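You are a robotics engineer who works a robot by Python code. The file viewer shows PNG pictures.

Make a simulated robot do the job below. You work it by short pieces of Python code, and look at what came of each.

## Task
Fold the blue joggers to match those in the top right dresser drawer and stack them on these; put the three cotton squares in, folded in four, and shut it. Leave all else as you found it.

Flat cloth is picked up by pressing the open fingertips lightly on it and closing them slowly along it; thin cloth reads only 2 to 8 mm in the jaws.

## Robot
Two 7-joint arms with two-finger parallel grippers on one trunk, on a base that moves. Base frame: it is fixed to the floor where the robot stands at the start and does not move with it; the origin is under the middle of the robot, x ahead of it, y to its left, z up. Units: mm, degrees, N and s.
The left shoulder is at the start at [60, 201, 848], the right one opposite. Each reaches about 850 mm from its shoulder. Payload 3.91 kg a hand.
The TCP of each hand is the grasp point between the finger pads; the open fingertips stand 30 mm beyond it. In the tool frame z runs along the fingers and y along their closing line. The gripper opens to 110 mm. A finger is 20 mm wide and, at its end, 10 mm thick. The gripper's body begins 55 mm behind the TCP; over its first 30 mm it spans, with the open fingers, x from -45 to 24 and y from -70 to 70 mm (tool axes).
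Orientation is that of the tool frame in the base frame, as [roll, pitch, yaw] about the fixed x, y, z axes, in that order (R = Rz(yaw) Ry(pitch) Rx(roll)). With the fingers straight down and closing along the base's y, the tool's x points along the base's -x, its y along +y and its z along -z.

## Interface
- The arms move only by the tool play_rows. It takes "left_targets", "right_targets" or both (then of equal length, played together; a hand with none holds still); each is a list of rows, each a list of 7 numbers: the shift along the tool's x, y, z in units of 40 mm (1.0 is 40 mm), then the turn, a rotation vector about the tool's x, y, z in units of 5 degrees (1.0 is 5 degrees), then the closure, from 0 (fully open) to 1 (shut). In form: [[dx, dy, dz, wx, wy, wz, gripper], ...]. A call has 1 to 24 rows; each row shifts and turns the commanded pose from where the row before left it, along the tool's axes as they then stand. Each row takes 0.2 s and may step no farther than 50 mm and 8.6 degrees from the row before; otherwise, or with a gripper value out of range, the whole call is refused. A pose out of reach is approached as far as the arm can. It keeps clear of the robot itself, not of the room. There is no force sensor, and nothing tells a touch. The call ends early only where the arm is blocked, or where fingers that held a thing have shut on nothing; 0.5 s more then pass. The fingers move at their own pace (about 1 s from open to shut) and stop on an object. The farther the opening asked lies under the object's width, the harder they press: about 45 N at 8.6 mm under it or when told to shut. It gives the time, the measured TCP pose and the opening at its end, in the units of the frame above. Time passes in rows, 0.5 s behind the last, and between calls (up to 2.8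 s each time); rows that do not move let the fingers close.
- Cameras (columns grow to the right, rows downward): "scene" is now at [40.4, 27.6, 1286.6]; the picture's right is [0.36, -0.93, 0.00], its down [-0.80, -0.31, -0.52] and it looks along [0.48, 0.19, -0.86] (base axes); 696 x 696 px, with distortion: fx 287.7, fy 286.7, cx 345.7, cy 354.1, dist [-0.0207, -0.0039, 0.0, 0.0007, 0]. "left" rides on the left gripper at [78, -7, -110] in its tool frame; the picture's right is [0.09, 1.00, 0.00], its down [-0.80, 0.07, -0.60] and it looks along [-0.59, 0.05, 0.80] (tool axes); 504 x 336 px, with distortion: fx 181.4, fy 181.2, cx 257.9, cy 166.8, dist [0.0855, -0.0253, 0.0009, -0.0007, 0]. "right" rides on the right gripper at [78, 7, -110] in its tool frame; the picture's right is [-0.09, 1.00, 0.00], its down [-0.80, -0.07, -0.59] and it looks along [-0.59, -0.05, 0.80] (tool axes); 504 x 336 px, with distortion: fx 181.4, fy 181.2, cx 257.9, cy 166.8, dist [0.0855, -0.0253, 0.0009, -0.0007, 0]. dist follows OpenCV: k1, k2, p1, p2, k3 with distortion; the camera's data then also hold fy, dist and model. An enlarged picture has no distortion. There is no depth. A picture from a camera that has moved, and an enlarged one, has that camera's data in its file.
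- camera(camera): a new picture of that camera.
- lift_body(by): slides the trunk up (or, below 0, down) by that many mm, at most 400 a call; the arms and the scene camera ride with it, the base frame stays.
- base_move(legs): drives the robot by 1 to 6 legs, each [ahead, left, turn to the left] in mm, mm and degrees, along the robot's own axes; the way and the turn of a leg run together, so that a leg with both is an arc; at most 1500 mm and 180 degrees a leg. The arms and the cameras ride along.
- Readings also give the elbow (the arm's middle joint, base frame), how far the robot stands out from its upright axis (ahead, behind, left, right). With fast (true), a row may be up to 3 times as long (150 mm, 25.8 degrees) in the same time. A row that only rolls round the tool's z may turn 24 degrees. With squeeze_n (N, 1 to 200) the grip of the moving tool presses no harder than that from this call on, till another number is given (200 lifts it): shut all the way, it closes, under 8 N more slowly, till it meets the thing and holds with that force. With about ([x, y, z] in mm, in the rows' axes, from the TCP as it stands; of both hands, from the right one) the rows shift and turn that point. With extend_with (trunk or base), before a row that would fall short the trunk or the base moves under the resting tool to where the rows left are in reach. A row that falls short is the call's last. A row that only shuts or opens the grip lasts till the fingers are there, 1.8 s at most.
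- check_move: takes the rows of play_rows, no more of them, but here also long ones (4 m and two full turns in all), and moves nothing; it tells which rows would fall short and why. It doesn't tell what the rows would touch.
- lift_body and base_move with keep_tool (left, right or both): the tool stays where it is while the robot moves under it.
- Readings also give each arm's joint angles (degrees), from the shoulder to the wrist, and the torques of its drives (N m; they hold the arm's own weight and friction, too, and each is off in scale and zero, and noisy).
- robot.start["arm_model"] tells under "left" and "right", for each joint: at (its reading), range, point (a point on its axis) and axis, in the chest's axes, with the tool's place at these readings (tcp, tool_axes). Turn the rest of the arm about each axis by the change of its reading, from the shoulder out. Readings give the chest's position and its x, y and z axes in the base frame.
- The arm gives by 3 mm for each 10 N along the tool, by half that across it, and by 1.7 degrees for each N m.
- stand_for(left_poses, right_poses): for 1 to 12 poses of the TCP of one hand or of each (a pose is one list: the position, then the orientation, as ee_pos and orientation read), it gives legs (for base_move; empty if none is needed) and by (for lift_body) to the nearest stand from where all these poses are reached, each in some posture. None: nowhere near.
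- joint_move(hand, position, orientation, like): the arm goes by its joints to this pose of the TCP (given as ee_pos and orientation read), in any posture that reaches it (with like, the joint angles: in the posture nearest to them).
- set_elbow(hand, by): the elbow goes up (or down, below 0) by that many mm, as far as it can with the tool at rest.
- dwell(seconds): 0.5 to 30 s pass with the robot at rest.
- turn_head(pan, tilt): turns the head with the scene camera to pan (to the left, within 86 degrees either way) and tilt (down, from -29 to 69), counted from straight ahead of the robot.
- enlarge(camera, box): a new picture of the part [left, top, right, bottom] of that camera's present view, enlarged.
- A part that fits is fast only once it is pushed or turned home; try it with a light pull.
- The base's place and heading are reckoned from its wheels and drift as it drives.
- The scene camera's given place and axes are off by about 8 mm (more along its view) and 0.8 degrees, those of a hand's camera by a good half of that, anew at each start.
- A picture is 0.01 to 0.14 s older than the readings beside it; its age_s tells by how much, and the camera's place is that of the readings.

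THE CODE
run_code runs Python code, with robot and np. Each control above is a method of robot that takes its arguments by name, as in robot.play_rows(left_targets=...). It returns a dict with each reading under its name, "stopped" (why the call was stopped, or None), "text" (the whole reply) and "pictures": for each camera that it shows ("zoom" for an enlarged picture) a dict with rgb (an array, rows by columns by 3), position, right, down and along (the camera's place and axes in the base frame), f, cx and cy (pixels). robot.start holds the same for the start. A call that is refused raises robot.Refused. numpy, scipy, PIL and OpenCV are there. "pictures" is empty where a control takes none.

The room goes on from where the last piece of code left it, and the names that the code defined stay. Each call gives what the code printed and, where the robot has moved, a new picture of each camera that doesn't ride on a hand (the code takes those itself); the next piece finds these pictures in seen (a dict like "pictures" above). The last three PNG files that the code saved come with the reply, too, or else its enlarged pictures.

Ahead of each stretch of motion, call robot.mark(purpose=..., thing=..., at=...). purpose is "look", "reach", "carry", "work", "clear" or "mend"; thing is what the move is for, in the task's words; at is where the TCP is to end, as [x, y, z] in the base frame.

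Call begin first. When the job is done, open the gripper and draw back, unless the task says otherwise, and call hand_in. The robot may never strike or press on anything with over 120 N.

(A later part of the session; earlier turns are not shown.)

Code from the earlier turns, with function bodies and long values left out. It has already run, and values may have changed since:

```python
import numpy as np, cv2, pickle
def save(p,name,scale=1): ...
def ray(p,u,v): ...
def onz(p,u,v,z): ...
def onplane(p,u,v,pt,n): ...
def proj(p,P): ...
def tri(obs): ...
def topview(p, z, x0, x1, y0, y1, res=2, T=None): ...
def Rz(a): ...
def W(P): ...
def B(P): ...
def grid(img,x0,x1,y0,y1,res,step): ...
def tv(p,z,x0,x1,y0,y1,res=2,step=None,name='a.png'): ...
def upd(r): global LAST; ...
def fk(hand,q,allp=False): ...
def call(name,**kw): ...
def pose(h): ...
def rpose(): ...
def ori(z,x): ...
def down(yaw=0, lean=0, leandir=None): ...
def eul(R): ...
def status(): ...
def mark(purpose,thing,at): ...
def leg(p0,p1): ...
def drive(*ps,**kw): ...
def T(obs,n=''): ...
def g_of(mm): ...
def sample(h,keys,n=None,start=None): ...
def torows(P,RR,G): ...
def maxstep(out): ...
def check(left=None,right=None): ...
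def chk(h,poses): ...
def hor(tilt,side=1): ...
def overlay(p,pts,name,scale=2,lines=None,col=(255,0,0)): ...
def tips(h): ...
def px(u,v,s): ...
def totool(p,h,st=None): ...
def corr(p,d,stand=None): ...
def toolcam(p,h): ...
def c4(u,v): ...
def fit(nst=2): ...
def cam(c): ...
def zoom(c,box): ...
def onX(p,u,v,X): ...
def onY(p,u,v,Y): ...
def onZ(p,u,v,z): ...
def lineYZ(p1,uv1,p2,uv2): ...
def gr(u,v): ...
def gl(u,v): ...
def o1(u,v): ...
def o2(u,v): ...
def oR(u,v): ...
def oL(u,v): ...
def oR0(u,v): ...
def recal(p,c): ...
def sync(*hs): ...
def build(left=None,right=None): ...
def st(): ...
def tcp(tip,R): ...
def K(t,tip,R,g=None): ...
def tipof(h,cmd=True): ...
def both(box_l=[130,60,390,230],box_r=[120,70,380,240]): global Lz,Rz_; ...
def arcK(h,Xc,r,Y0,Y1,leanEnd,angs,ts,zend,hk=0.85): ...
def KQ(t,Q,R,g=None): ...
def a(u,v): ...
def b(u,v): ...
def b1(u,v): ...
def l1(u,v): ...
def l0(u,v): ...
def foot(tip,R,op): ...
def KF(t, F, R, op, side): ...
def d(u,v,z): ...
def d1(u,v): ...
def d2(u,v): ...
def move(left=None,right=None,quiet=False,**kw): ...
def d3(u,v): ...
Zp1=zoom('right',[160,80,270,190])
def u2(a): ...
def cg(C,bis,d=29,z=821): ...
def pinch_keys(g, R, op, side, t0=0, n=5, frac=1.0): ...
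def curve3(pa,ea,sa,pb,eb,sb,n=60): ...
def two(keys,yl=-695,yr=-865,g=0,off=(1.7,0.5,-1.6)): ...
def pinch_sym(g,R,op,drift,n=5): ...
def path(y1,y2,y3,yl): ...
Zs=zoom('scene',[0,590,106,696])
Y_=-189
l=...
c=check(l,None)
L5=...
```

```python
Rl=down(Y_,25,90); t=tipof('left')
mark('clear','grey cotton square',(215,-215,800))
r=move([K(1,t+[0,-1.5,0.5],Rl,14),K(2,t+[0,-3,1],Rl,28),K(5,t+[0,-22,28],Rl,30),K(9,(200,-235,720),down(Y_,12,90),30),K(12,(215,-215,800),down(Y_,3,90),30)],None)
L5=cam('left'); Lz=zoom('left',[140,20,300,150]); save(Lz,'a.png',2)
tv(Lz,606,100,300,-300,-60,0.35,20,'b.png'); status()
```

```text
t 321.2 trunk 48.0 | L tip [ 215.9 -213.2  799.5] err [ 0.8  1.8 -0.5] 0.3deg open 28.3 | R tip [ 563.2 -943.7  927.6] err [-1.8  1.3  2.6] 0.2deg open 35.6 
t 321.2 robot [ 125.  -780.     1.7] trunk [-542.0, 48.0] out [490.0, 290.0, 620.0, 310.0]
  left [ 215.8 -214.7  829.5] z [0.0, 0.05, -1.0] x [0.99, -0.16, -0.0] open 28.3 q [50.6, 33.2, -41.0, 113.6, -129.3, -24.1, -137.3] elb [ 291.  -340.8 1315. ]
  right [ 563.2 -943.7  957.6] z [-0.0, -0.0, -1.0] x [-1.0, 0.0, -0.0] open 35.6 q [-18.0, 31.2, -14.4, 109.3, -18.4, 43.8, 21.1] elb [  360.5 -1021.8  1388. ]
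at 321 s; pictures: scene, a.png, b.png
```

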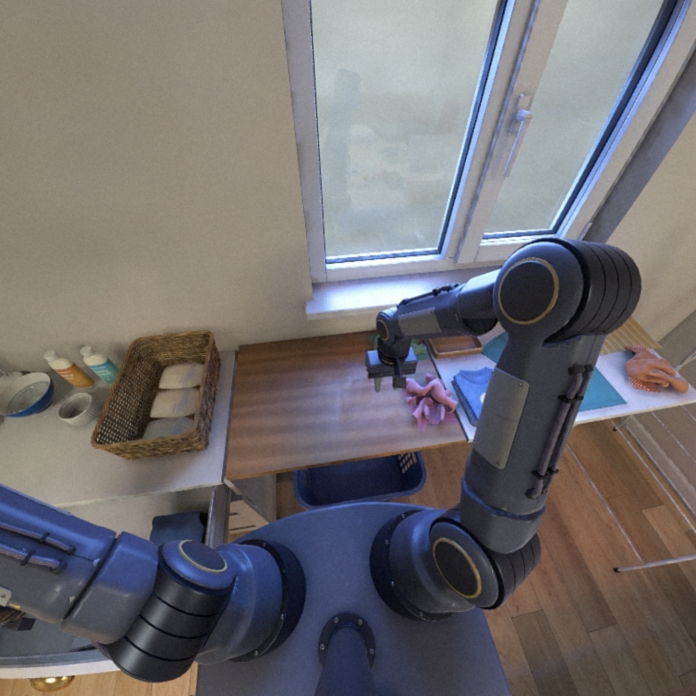

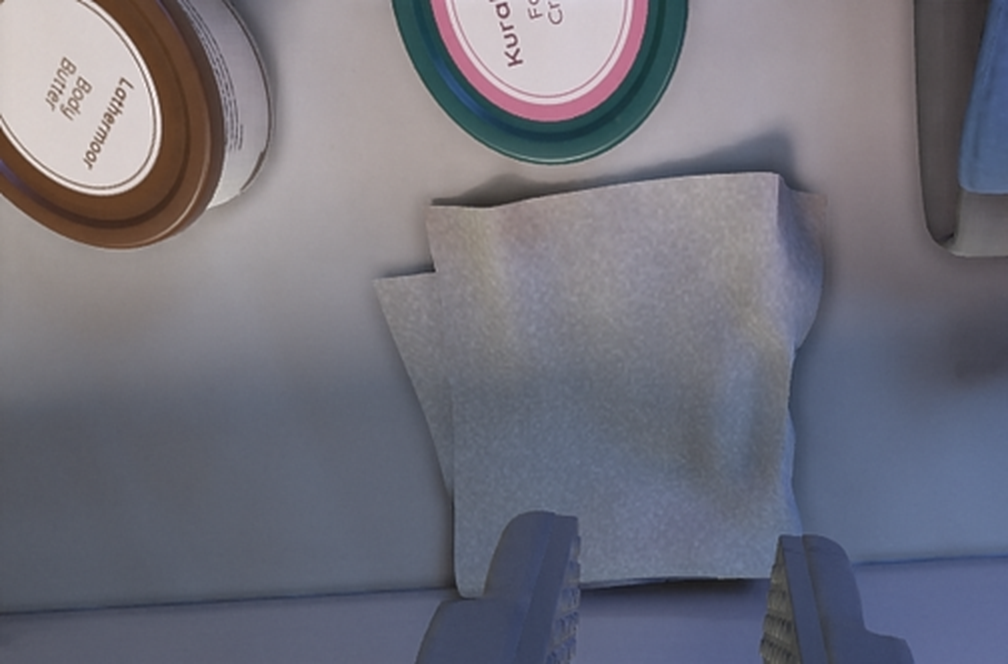

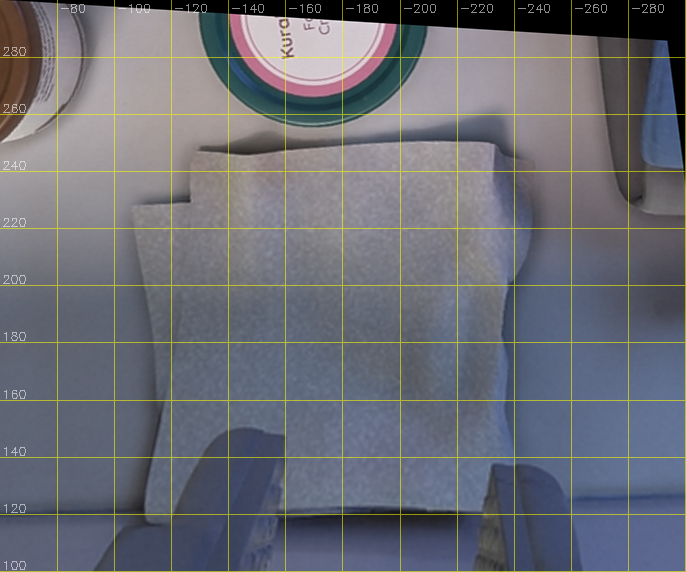

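```python
Lg1=Lz
mark('reach','green cotton square',(680,-1115,905))
l=[K(8,(275,-285,990),down(Y_,0,90),30)]
r_=[K(8,(680,-1115,905),down(0,12,0),30)]
r=move(l,r_)
Lg2=zoom('left',[170,90,270,190]); save(Lg2,'a.png',2)
R5=cam('right'); save(R5,'b.png',2); status()
Zn=zoom('scene',[360,315,435,380]); save(Zn,'c.png',1.2)
```

```text
t 324.0 trunk 48.0 | L tip [ 276.2 -284.3  989.6] err [ 1.3  0.7 -0.4] 0.1deg open 28.3 | R tip [  678.  -1115.5   906.1] err [-1.8 -0.4  1.2] 0.4deg open 29.4 
t 324.0 robot [ 125.  -780.     1.7] trunk [-542.0, 48.0] out [570.0, 290.0, 550.0, 410.0]
  left [ 276.3 -284.3 1019.6] z [-0.0, 0.0, -1.0] x [0.99, -0.15, -0.0] open 28.3 q [-22.4, 32.9, -114.1, 118.8, -144.5, -58.4, -115.2] elb [ 348.9 -539.5 1389. ]
  right [  672.  -1115.4   935.5] z [0.2, -0.0, -0.98] x [-0.98, 0.0, -0.2] open 29.4 q [8.4, 36.6, -11.4, 90.3, -15.3, 37.0, -6.0] elb [  394.5 -1093.4  1343. ]
at 324 s; pictures: scene, a.png, b.png, c.png
```

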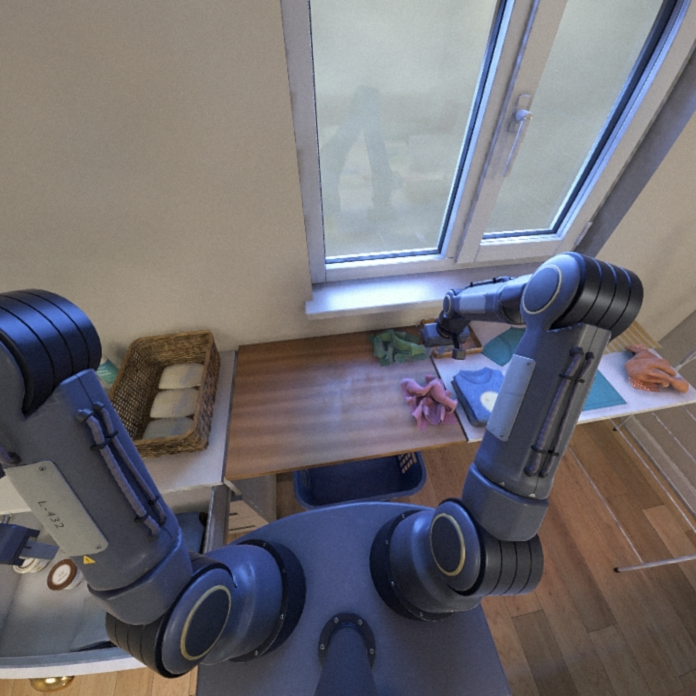

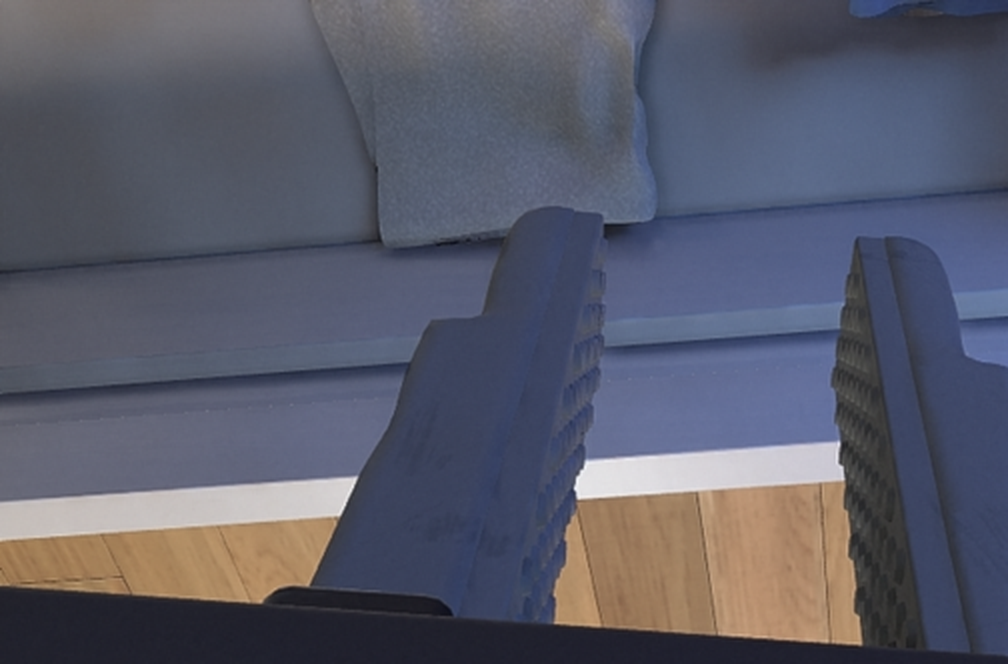

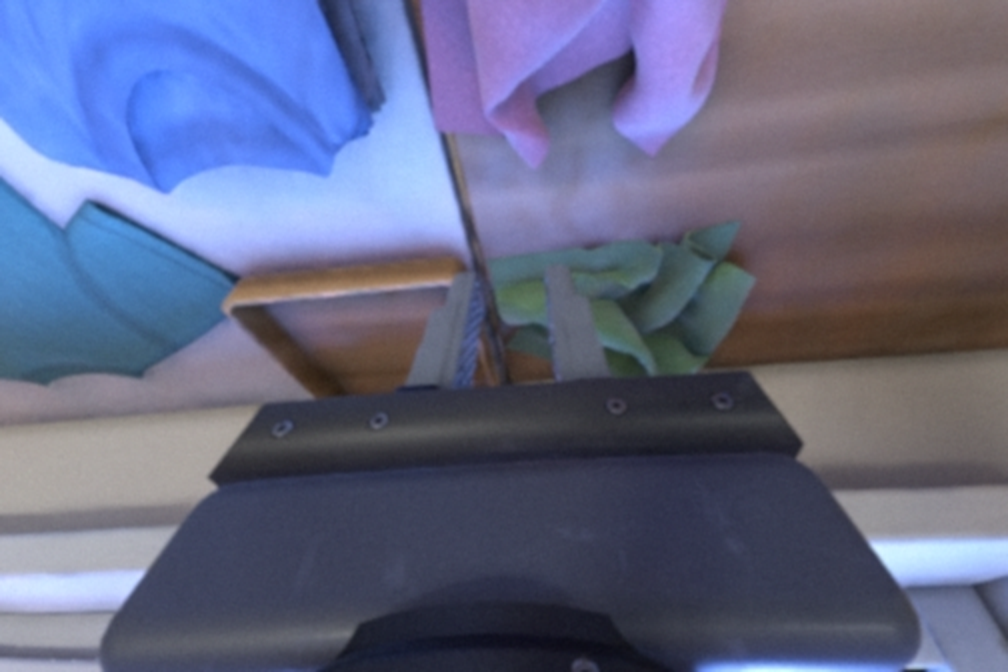

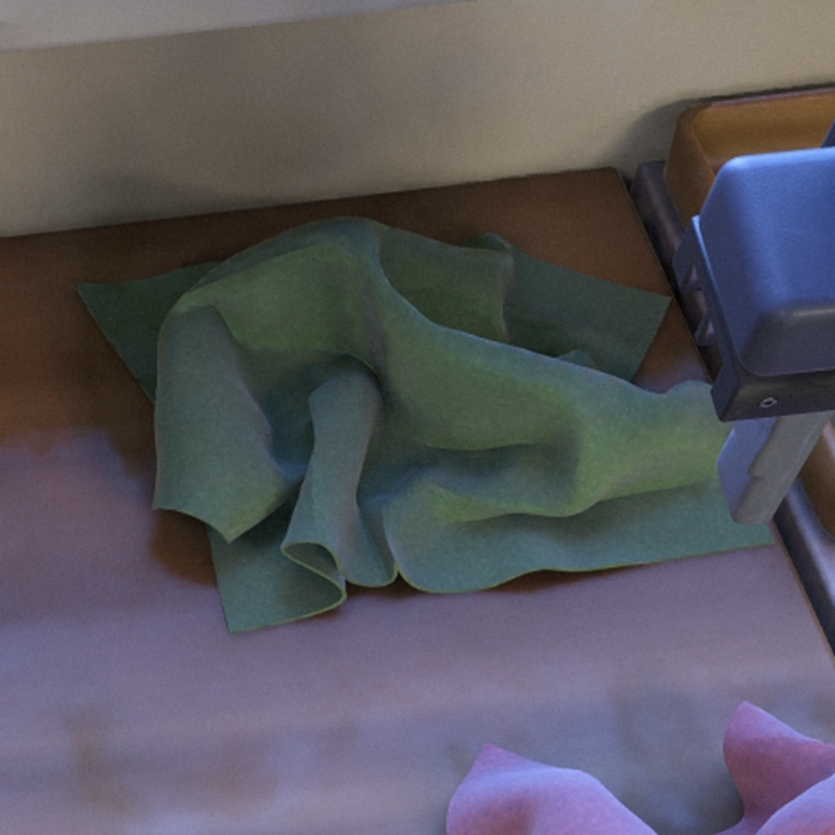

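```python
Lg2=zoom('left',[185,55,275,125]); save(Lg2,'a.png',2)
Rz_=zoom('right',[200,100,320,190]); save(Rz_,'b.png',2)
print('NR',onZ(Zn,*px(775,544,1.2),821),onZ(Zn,*px(650,563,1.2),821),onZ(R5,*px(490,260,2),821))
Zd=zoom('scene',[20,590,126,696]); save(Zd,'c.png',1.2)
```

```text
NR [  724.1 -1138.3   821. ] [  722.2 -1099.8   821. ] [  724.5 -1136.3   821. ]
at 324 s; pictures: a.png, b.png, c.png
```

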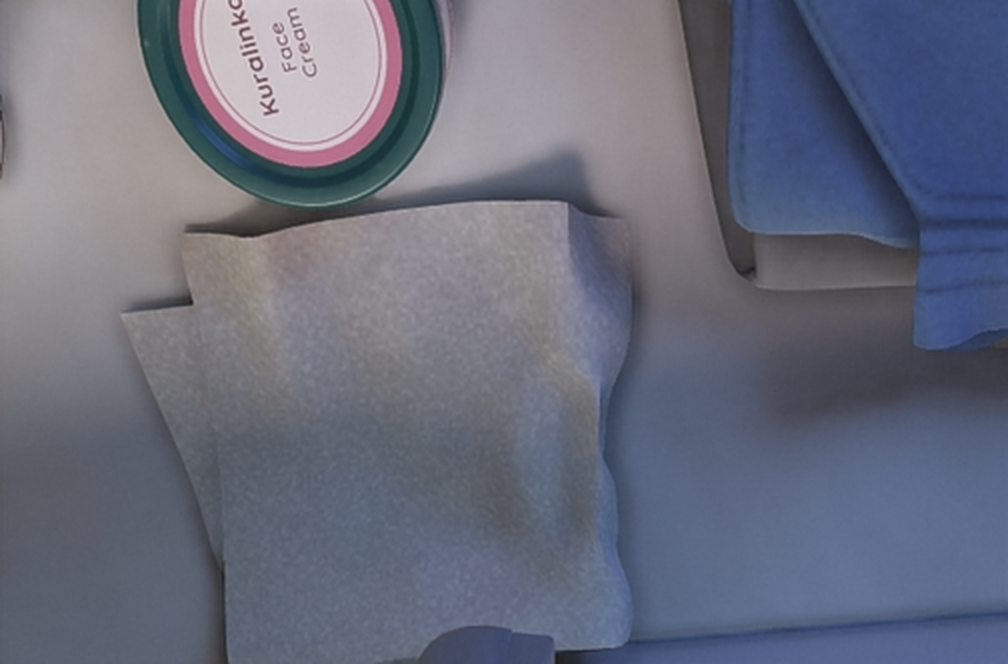

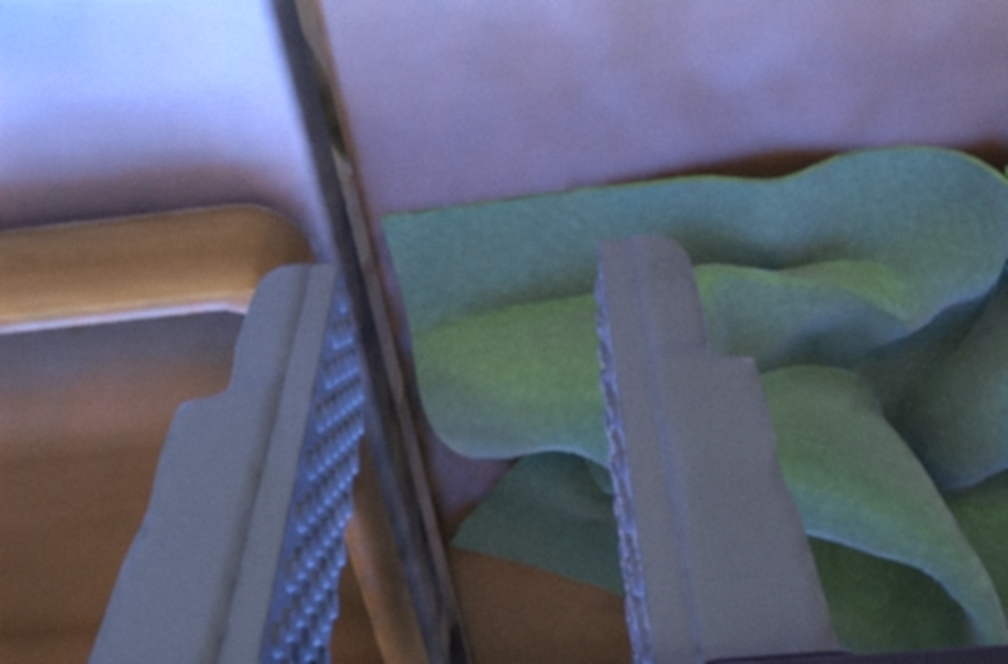

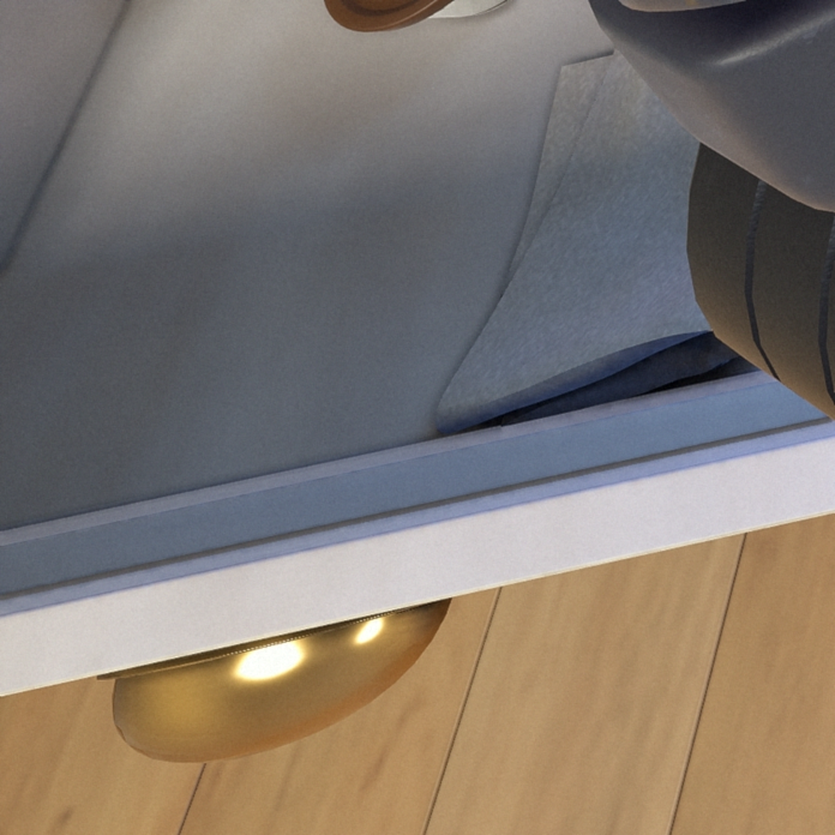

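```python
T([(Lg1,*px(428,206,2)),(Lg2,*px(183,232,2))],'top corner')
T([(Lg1,*px(374,280,2)),(Lg2,*px(121,313,2)),(Zd,*px(561,66,1.2))],'2nd corner')
T([(Lg1,*px(778,173,2)),(Lg2,*px(567,202,2))],'fold near')
T([(Lg1,*px(460,596,2)),(Zd,*px(440,428,1.2))],'closed far')
print('NR',onZ(Rz_,*px(382,216,2),821),'tray base',onZ(Rz_,*px(305,245,2),820),onZ(Rz_,*px(260,205,2),820),'rim',onZ(Rz_,*px(355,570,2),850),onZ(Rz_,*px(420,655,2),850))
print('lobe',onZ(Rz_,*px(420,325,2),821),onZ(Rz_,*px(590,292,2),821))
Zt=zoom('scene',[410,312,470,372]); save(Zt,'a.png',1.2)
```

```text
top corner [ 247.4 -129.4  608.4] [0.3 0.3]
2nd corner [ 229.7 -110.1  615.5] [0.2 0.1 0.2]
fold near [ 250.  -233.1  612.4] [0.7 0.7]
closed far [ 123.9 -115.3  618.2] [0.1 0.1]
NR [  724. -1138.   821.] tray base [  730.  -1154.3   820. ] [  719.7 -1160.8   820. ] rim [  795.  -1154.2   850. ] [  828.8 -1144.8   850. ]
lobe [  752.2 -1134.7   821. ] [  747.2 -1099.4   821. ]
at 324 s; pictures: a.png
```

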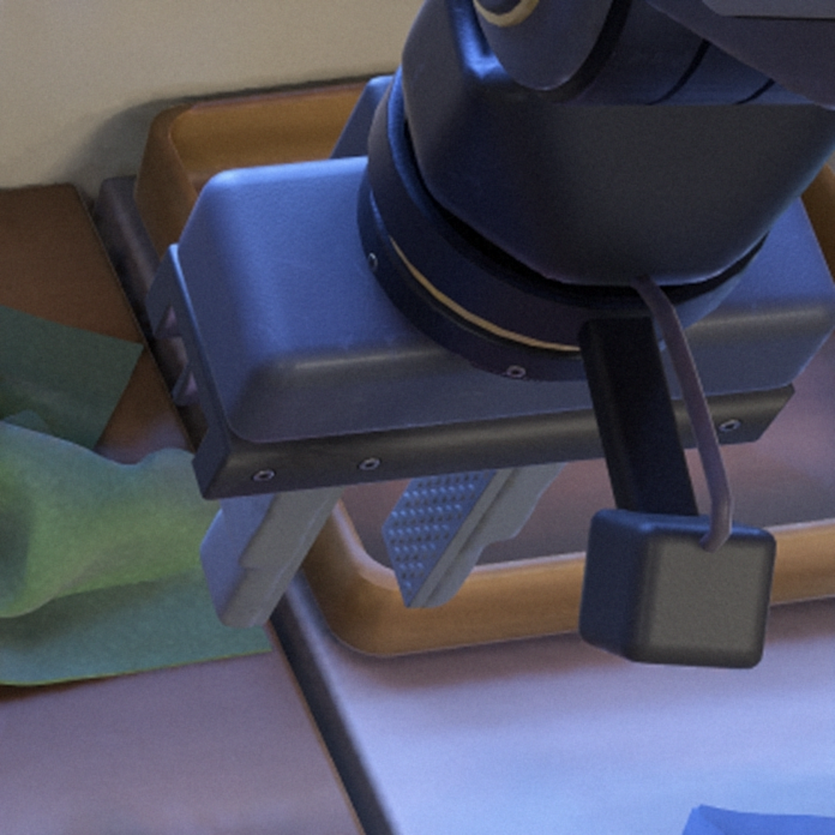

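```python
Zp=zoom('scene',[395,365,465,435]); save(Zp,'a.png',1.2)
tv(Zp,821,440,700,-1190,-980,0.3,20,'b.png'); tv(Zp1,821,440,700,-1190,-980,0.3,20,'c.png')
```

```text
at 324 s; pictures: a.png, b.png, c.png
```

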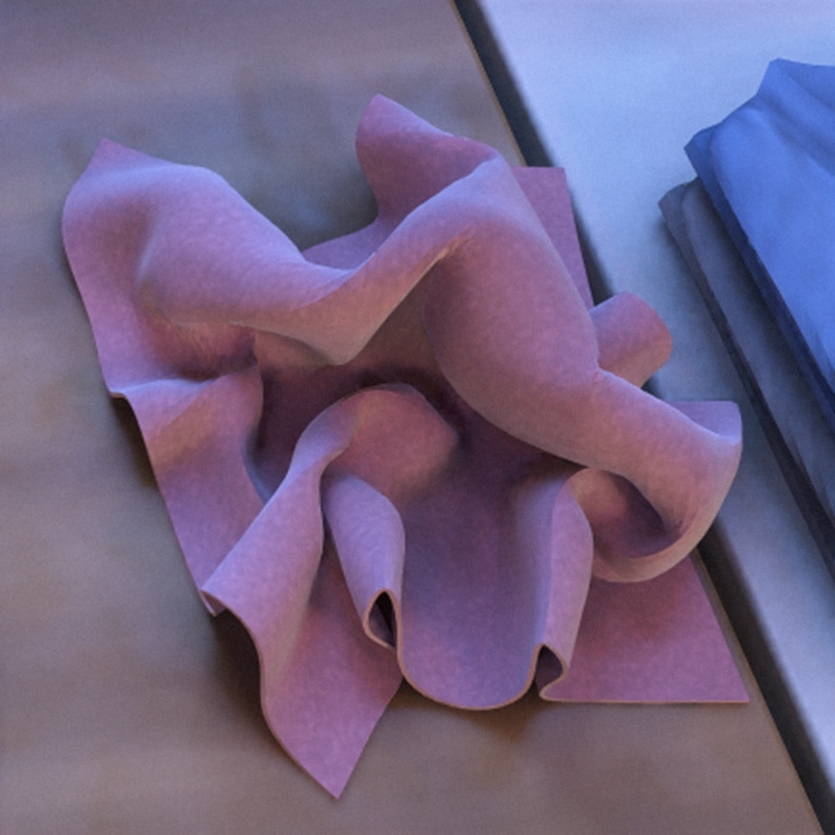

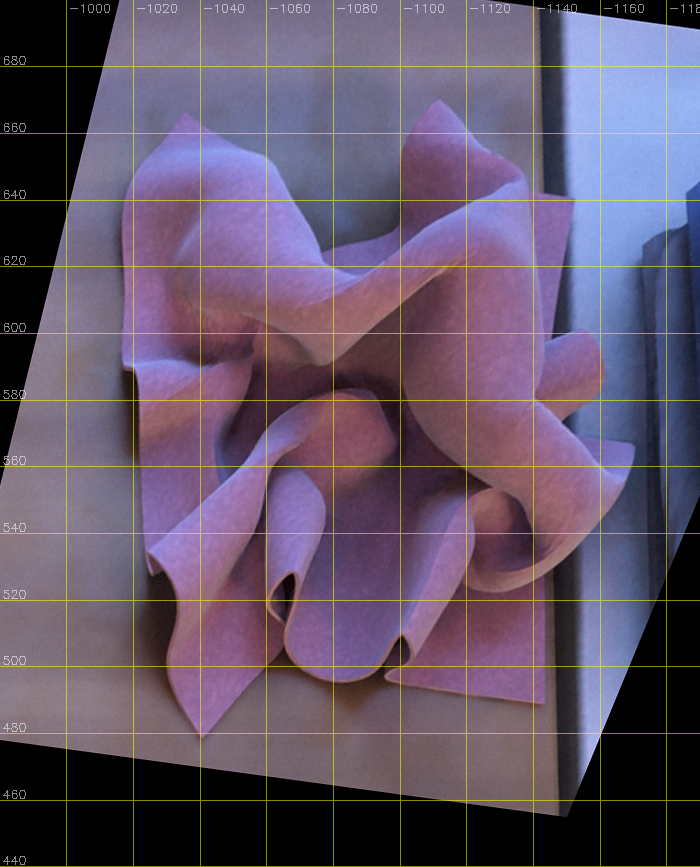

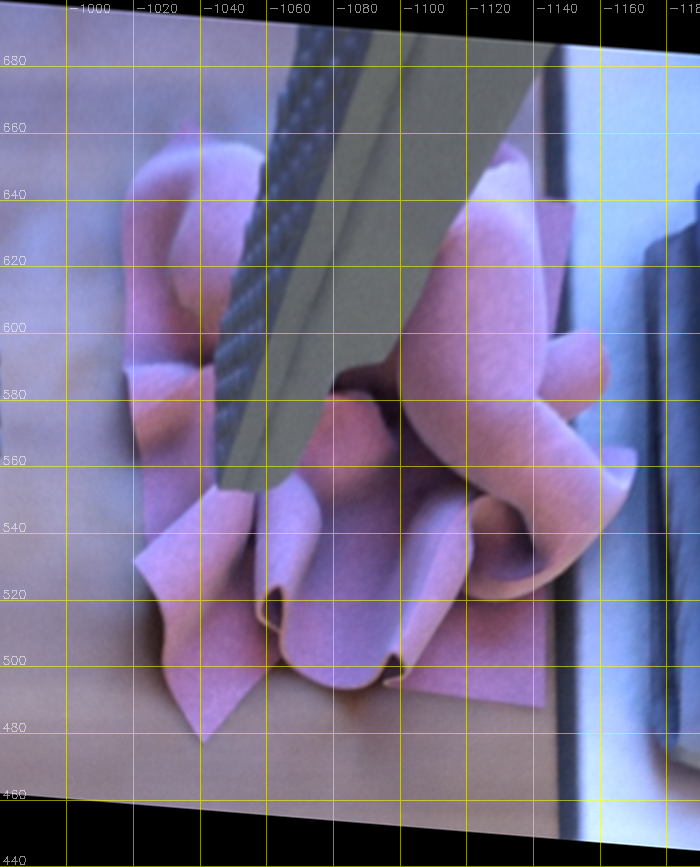

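```python
from scipy.spatial.transform import Rotation as Rot
from scipy.optimize import least_squares
print([k for k in r.keys() if k not in('text','pictures')])
for k in r:
    if 'chest' in k: print(k,r[k])
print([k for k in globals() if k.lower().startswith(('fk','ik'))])
```

```text
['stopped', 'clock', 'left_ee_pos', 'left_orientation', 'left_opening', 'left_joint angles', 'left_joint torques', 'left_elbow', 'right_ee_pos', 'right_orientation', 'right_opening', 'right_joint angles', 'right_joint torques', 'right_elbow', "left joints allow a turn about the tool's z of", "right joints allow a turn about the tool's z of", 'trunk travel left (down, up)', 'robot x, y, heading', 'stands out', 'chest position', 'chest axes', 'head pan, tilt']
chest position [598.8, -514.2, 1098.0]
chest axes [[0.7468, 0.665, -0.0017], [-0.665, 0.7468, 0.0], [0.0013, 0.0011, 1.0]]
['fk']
at 324 s; pictures: none, as the robot has not moved
```

```python
def FK(h,q,rd):
    m=robot.start['arm_model'][h]
    P=np.array(m['point'],float); A=np.array(m['axis'],float); dq=np.radians(np.array(q)-np.array(m['at']))
    Rm=np.eye(3); t=np.zeros(3); pts=[]
    for i in range(7):
        p=Rm@P[i]+t; a=Rm@A[i]; pts.append(p)
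        Ri=Rot.from_rotvec(a/np.linalg.norm(a)*dq[i]).as_matrix()
        t=Ri@(t-p)+p; Rm=Ri@Rm
    tcp=Rm@np.array(m['tcp'])+t; Rt=Rm@np.array(m['tool_axes']).T
    C=np.array(rd['chest axes']).T; c0=np.array(rd['chest position'])
    Wm=np.array([W(e_) for e_ in np.eye(3)]).T
    f=lambda p: Wm@(C@p+c0)
    Rw=Wm@C@Rt
    return f(tcp)+30*Rw[:,2],Rw,f(pts[3]),f(pts[5])
q0=np.array(r['left_joint angles']); print(q0,FK('left',q0,r))
def IK(h,tip,R,qpref,rd,w=0.3):
    def res(q):
        t,Rw,_,_=FK(h,q,rd)
        return np.r_[t-tip,300*Rot.from_matrix(R.T@Rw).as_rotvec(),0.01*w*(q-qpref)]
    return least_squares(res,qpref).x
tgt=np.array([490,-800,985.]); Rt=down(0,0,0)
q1=IK('left',tgt,Rt,np.array([-30,31,14,109,18,50,-50.]),r); print(q1,FK('left',q1,r)[2])
for s_ in np.linspace(0,1,11):
    t,Rw,el,wr=FK('left',q0+(q1-q0)*s_,r); print(np.round(s_,1),np.round(t),np.round(Rw[:,2],2),np.round(el),np.round(wr))
```

```text
[ -22.4   32.9 -114.1  118.8 -144.5  -58.4 -115.2] (array([ 274.8, -284.9,  990.6]), array([[ 1. , -0.2, -0. ],
       [-0.2, -1. ,  0. ],
       [-0. ,  0. , -1. ]]), array([ 349.7, -540.1, 1389. ]), array([ 275. , -285. , 1225.6]))
[-63.4  39.8 -30.6 104.    3.9  52.8  32.5] [ 280.5 -666.4 1408.6]
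0.0 [ 275. -285.  991.] [-0.  0. -1.] [ 350. -540. 1389.] [ 275. -285. 1226.]
0.1 [ 378. -256.  988.] [ 0.2  0.2 -1. ] [ 348. -554. 1392.] [ 332. -297. 1215.]
0.2 [ 477. -253. 1001.] [ 0.4  0.3 -0.9] [ 345. -567. 1394.] [ 387. -321. 1207.]
0.3 [ 560. -272. 1019.] [ 0.5  0.4 -0.8] [ 340. -581. 1396.] [ 438. -358. 1201.]
0.4 [ 623. -310. 1036.] [ 0.6  0.4 -0.7] [ 335. -594. 1399.] [ 481. -405. 1198.]
0.5 [ 663. -363. 1043.] [ 0.6  0.4 -0.7] [ 329. -607. 1401.] [ 515. -463. 1197.]
0.6 [ 680. -430. 1038.] [ 0.6  0.4 -0.7] [ 321. -620. 1403.] [ 537. -527. 1198.]
0.7 [ 674. -511. 1023.] [ 0.5  0.4 -0.8] [ 313. -632. 1405.] [ 547. -595. 1202.]
0.8 [ 641. -605. 1003.] [ 0.4  0.3 -0.9] [ 303. -644. 1406.] [ 542. -666. 1207.]
0.9 [ 580. -704.  987.] [ 0.2  0.1 -1. ] [ 292. -656. 1408.] [ 523. -735. 1213.]
1.0 [ 490. -800.  985.] [-0.  0. -1.] [ 280. -666. 1409.] [ 490. -800. 1220.]
at 324 s; pictures: none, as the robot has not moved
```

```python
p0=FK('left',q0,r)[0]
for tg,yw in [((450,-560,990),0),((450,-560,990),-30),((500,-620,990),0),((420,-480,990),0),((520,-560,1000),0),((450,-560,990),40),((500,-700,990),20)]:
  for q3 in (-20,15):
    tg=np.array(tg,float); q1=IK('left',tg,down(yw,0,0),np.array([0,25,q3,115,5,45,0.]),r,w=1)
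    P=np.array([FK('left',q0+(q1-q0)*s_,r)[0] for s_ in np.linspace(0,1,21)])
    d=(tg-p0)/np.linalg.norm(tg-p0); tt=np.clip((P-p0)@d,0,np.linalg.norm(tg-p0)); dev=np.linalg.norm(P-p0-tt[:,None]*d,axis=1)
    print(tg,yw,np.round(q1),'dev',round(dev.max()),'zmin',round(P[:,2].min()),'elb',np.round(FK('left',q1,r)[2]))
```

```text
[ 450. -560.  990.] 0 [-18.   8. -12. 126. -24.  52.  21.] dev 209 zmin 960 elb [ 221. -474. 1418.]
[ 450. -560.  990.] 0 [ -1.   8.   7. 126. -26.  53.  23.] dev 206 zmin 943 elb [ 222. -461. 1413.]
[ 450. -560.  990.] -30 [-16.   8.  -9. 126. -24.  52.  -9.] dev 208 zmin 958 elb [ 221. -472. 1417.]
[ 450. -560.  990.] -30 [  2.   8.  10. 126. -27.  53.  -6.] dev 206 zmin 941 elb [ 222. -459. 1413.]
[ 500. -620.  990.] 0 [-29.  19. -15. 116. -18.  52.  25.] dev 241 zmin 972 elb [ 277. -516. 1417.]
[ 500. -620.  990.] 0 [-13.  19.   4. 116. -25.  54.  32.] dev 236 zmin 956 elb [ 285. -487. 1407.]
[ 420. -480.  990.] 0 [ -5.  -1. -14. 128. -25.  52.   5.] dev 183 zmin 957 elb [ 174. -461. 1416.]
[ 420. -480.  990.] 0 [ 12.  -1.   3. 128. -25.  52.   4.] dev 181 zmin 943 elb [ 174. -462. 1416.]
[ 520. -560. 1000.] 0 [-21.  17. -17. 112. -18.  55.  14.] dev 231 zmin 975 elb [ 272. -497. 1414.]
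[ 520. -560. 1000.] 0 [ -5.  17.   3. 112. -25.  57.  20.] dev 226 zmin 960 elb [ 275. -470. 1405.]
[ 450. -560.  990.] 40 [-22.   8. -15. 126. -23.  52.  60.] dev 209 zmin 963 elb [ 220. -476. 1419.]
[ 450. -560.  990.] 40 [ -4.   7.   4. 126. -26.  53.  63.] dev 207 zmin 946 elb [ 222. -463. 1414.]
[ 500. -700.  990.] 20 [-45.  27. -21. 112. -11.  52.  51.] dev 277 zmin 980 elb [ 291. -573. 1418.]
[ 500. -700.  990.] 20 [-30.  26.  -2. 112. -21.  54.  60.] dev 270 zmin 968 elb [ 308. -537. 1409.]
at 324 s; pictures: none, as the robot has not moved
```

```python
Wm=np.array([W(e_) for e_ in np.eye(3)]).T
def jm(h,tip,R,like):
    tcp=np.array(tip,float)-30*R[:,2]
    o=Rot.from_matrix(Wm.T@R).as_euler('xyz',degrees=True)
    rr=call('joint_move',hand=h,position=[float(x) for x in B(tcp)],orientation=[float(x) for x in o],like=[float(x) for x in like])
    return rr
mark('reach','pink cotton square',(420,-480,995))
r=jm('left',(420,-480,995),down(0,0,0),[-5,-1,-14,128,-25,52,5])
print(r['stopped']); status(); sync('left'); print(tipof('left'))
```

```text
None
t 327.9 robot [ 125.  -780.     1.7] trunk [-542.0, 48.0] out [570.0, 290.0, 380.0, 410.0]
  left [ 420.2 -480.1 1024.7] z [0.0, -0.0, -1.0] x [-1.0, -0.0, -0.0] open 28.3 q [-14.3, -1.7, -22.9, 127.5, -25.6, 53.6, 5.0] elb [ 167.8 -458.  1415. ]
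  right [  671.8 -1115.2   935.7] z [0.2, -0.01, -0.98] x [-0.98, 0.0, -0.2] open 29.4 q [8.4, 36.6, -11.4, 90.4, -15.3, 37.0, -6.0] elb [  394.5 -1093.4  1343. ]
[ 420.2 -480.2  994.7]
at 328 s; pictures: scene
```

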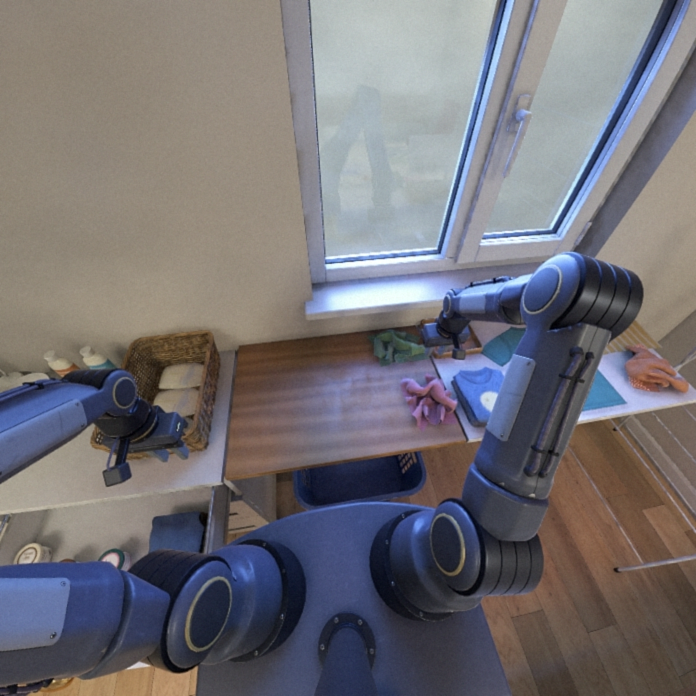

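```python
RL=down(0,0,0); gL=np.array([497.,-1042.,819.5])
l=[K(6,(485,-760,965),RL,24),K(13,(495,-1035,872),RL,20)]
r_=[K(4,(672,-1125,910),down(0,12,0),30),K(13,(640,-1190,935),down(0,10,0),30)]
c=check(l,r_)
if 'every row' in c['text']:
    mark('reach','pink cotton square',(495,-1035,872))
    r=move(l,r_); status()
    Lz=zoom('left',[190,70,330,180]); overlay(Lz,[],'a.png',1.8,lines=foot(gL+[0,0,1.5],RL,20))
```

```text
{'left': (np.float64(57.0), np.float64(0.0)), 'right': (np.float64(10.9), np.float64(0.3))}
every row is in reach
t 332.3 trunk 48.0 | L tip [  493.7 -1034.5   871.7] err [-1.3  0.5 -0.3] 0.2deg open 19.2 | R tip [  638.3 -1190.2   937. ] err [-1.8 -0.3  2. ] 0.3deg open 29.4 
t 332.3 robot [ 125.  -780.     1.7] trunk [-542.0, 48.0] out [530.0, 290.0, 300.0, 480.0]
  left [  493.7 -1034.5   901.7] z [0.0, 0.0, -1.0] x [-1.0, 0.0, 0.0] open 19.2 q [-56.1, 75.5, -0.2, 63.4, -12.8, 58.5, 62.5] elb [ 369.2 -796.8 1271. ]
  right [  632.9 -1190.3   966.5] z [0.18, 0.0, -0.98] x [-0.98, 0.0, -0.18] open 29.4 q [18.2, 29.3, -9.5, 90.1, -12.6, 43.2, -17.9] elb [  353.8 -1123.2  1357. ]
at 332 s; pictures: scene, a.png
```

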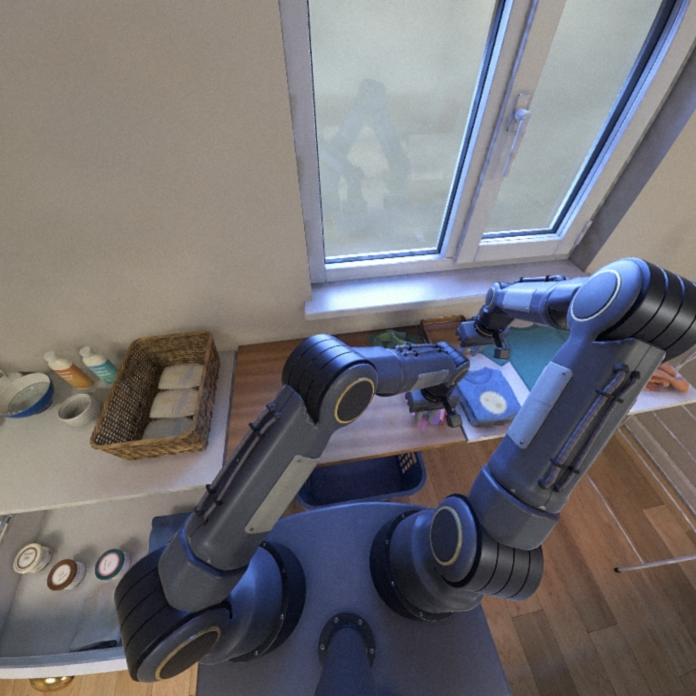

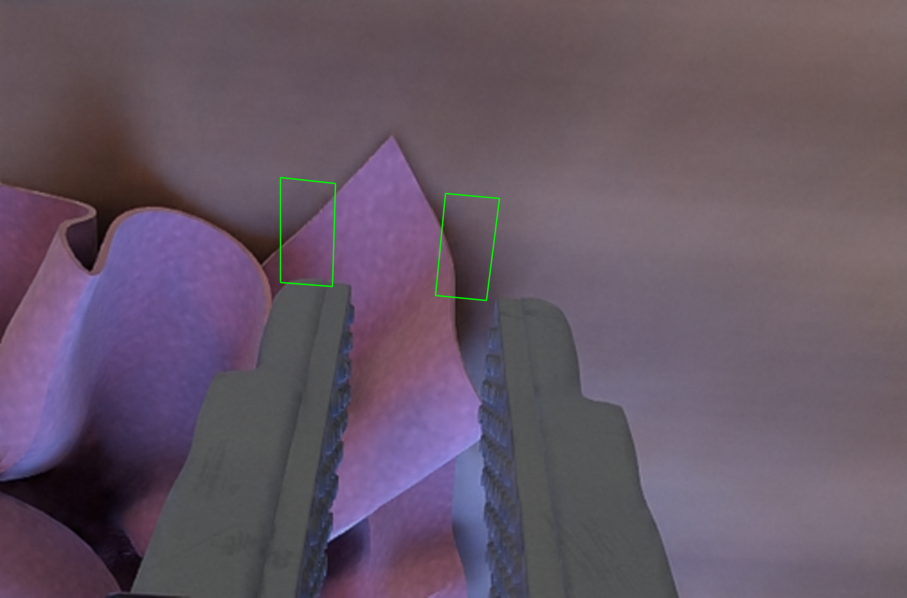

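```python
gL=np.array([499.5,-1041.,819.3])
mark('reach','pink cotton square',gL)
r=move([K(2,gL+[-3,0,22],RL,23),K(4,gL,RL,23)],None)
Lz=zoom('left',[190,90,330,190]); save(Lz,'a.png',1.6)
ks,eL=pinch_keys(gL,RL,23,+1,n=4,frac=0.8)
r=move(ks,None)
Lz=zoom('left',[190,90,330,190]); save(Lz,'b.png',1.6)
```

```text
t 333.4 trunk 48.0 | L tip [  498.8 -1041.    822.1] err [-0.7  0.1  2.8] 0.2deg open 23.1 | R tip [  638.1 -1189.9   937.2] err [-2.1 -0.   2.2] 0.4deg open 29.4 
t 334.6 trunk 48.0 | L tip [  498.6 -1034.2   821.6] err [-0.9 -1.   2.3] 0.4deg open 1.8 | R tip [  638.3 -1190.3   936.7] err [-1.8 -0.4  1.7] 0.3deg open 29.4
at 335 s; pictures: scene, a.png, b.png
```

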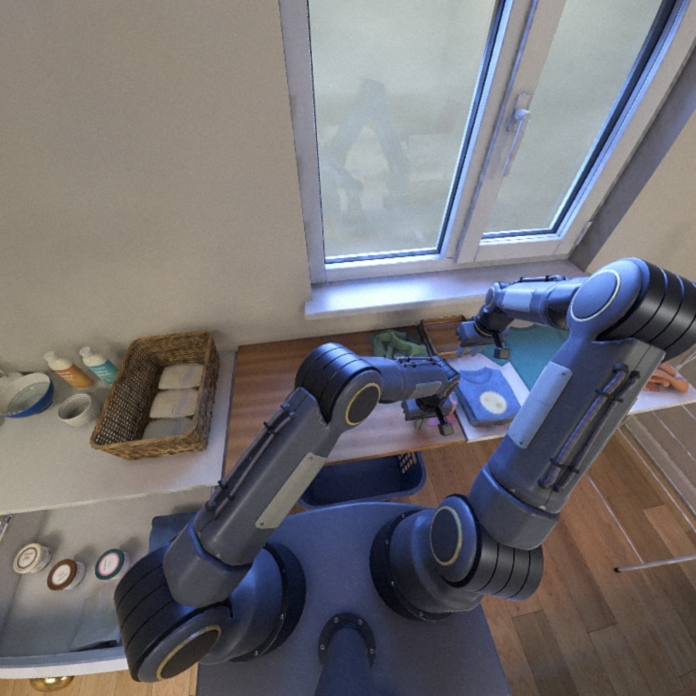

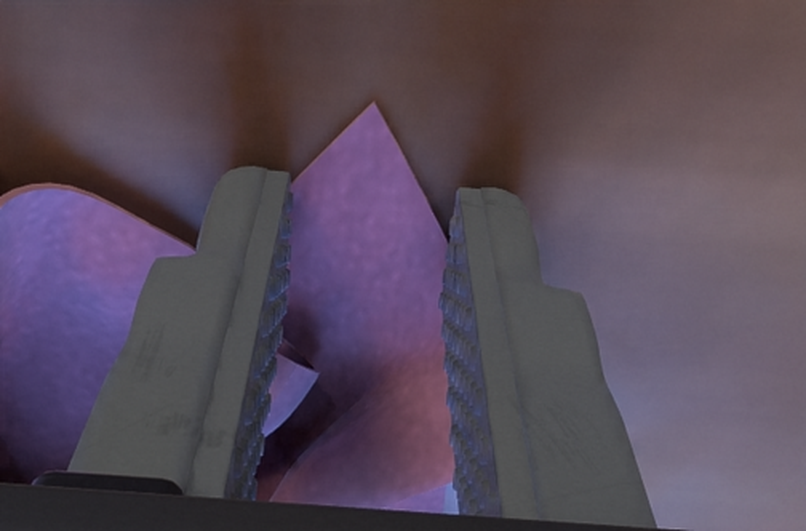

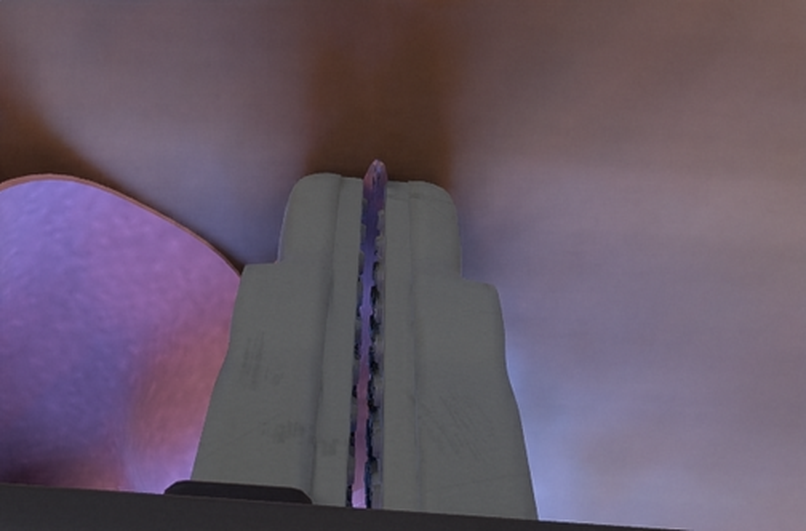

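```python
l=[K(2,eL+[0,10,12],down(-6,0,0),0),K(8,(505,-925,842),down(-38,0,0),0)]
r_=[K(3,(620,-1185,930),down(0,9,0),30),K(8,(515,-1135,895),down(0,6,0),30)]
c=check(l,r_)
if 'every row' in c['text']:
    mark('work','pink cotton square',(505,-925,842))
    r=move(l,r_)
    R5=cam('right'); save(R5,'a.png',2); L5=cam('left'); save(L5,'b.png',2)
    tv(R5,821,400,700,-1200,-860,0.4,20,'c.png')
```

```text
{'left': (np.float64(21.2), np.float64(6.7)), 'right': (np.float64(31.4), np.float64(0.7))}
every row is in reach
t 336.7 trunk 48.0 | L tip [ 504.2 -924.9  841.6] err [-0.8  0.2 -0.4] 0.1deg open 1.6 | R tip [  513.  -1135.3   896.7] err [-2.1 -0.3  1.7] 0.2deg open 29.4
at 337 s; pictures: scene, a.png, b.png, c.png
```

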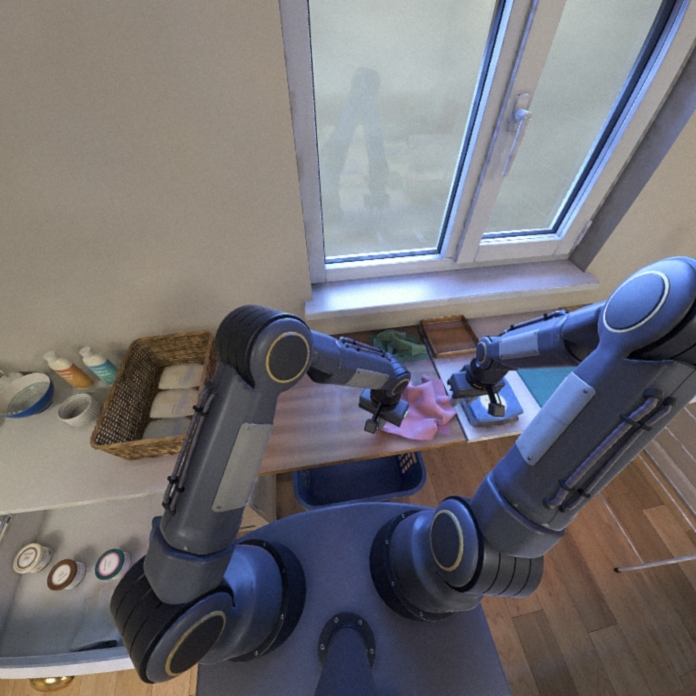

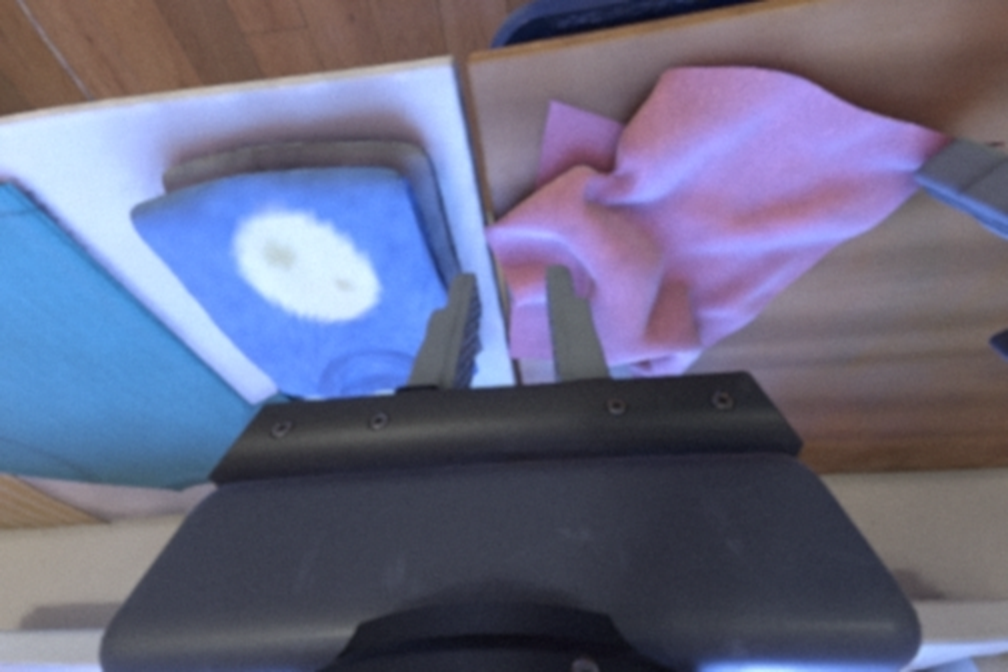

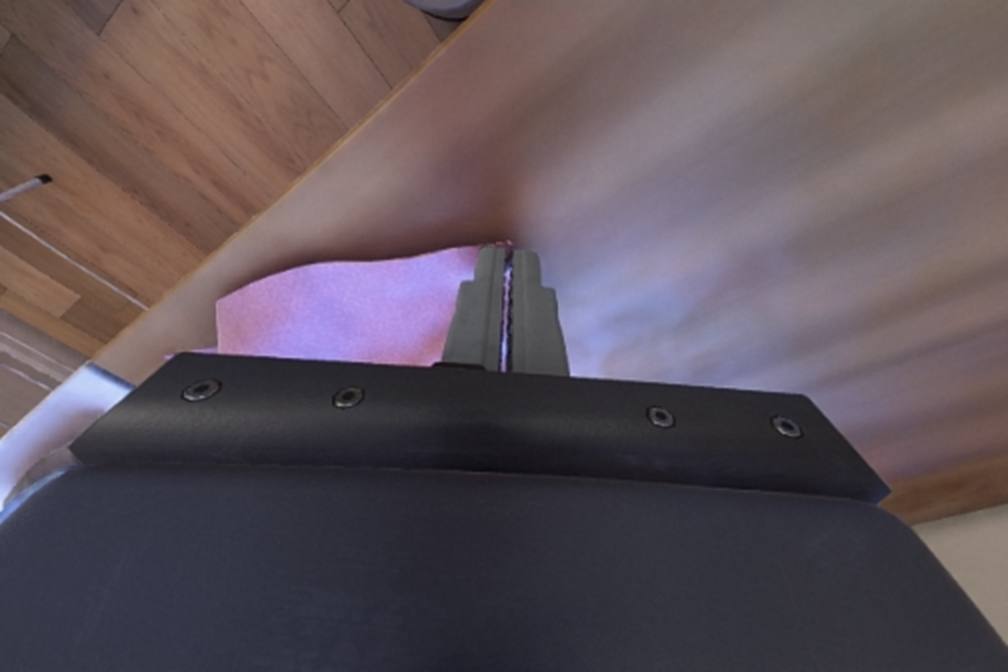

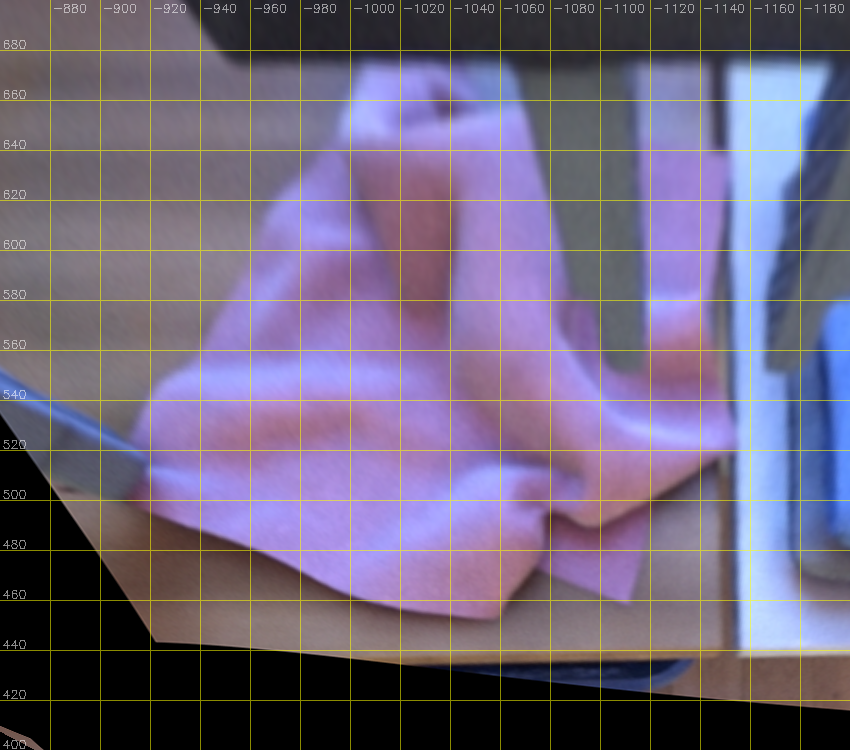

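```python
l=[K(5,(520,-880,842),down(-42,0,0),0)]
r_=[K(5,(478,-1088,868),down(-14,5,-14),28)]
mark('work','pink cotton square',(520,-880,842))
r=move(l,r_)
R5=cam('right'); Rz_=zoom('right',[180,30,400,190]); save(Rz_,'a.png',2)
tv(R5,821,400,620,-1160,-860,0.35,20,'c.png')
```

```text
t 338.1 trunk 48.0 | L tip [ 519.1 -879.3  841.4] err [-0.7  0.7 -0.6] 0.4deg open 1.6 | R tip [  476.1 -1088.4   870.3] err [-2.  -0.4  2.3] 0.2deg open 29.4
at 338 s; pictures: scene, a.png, c.png
```

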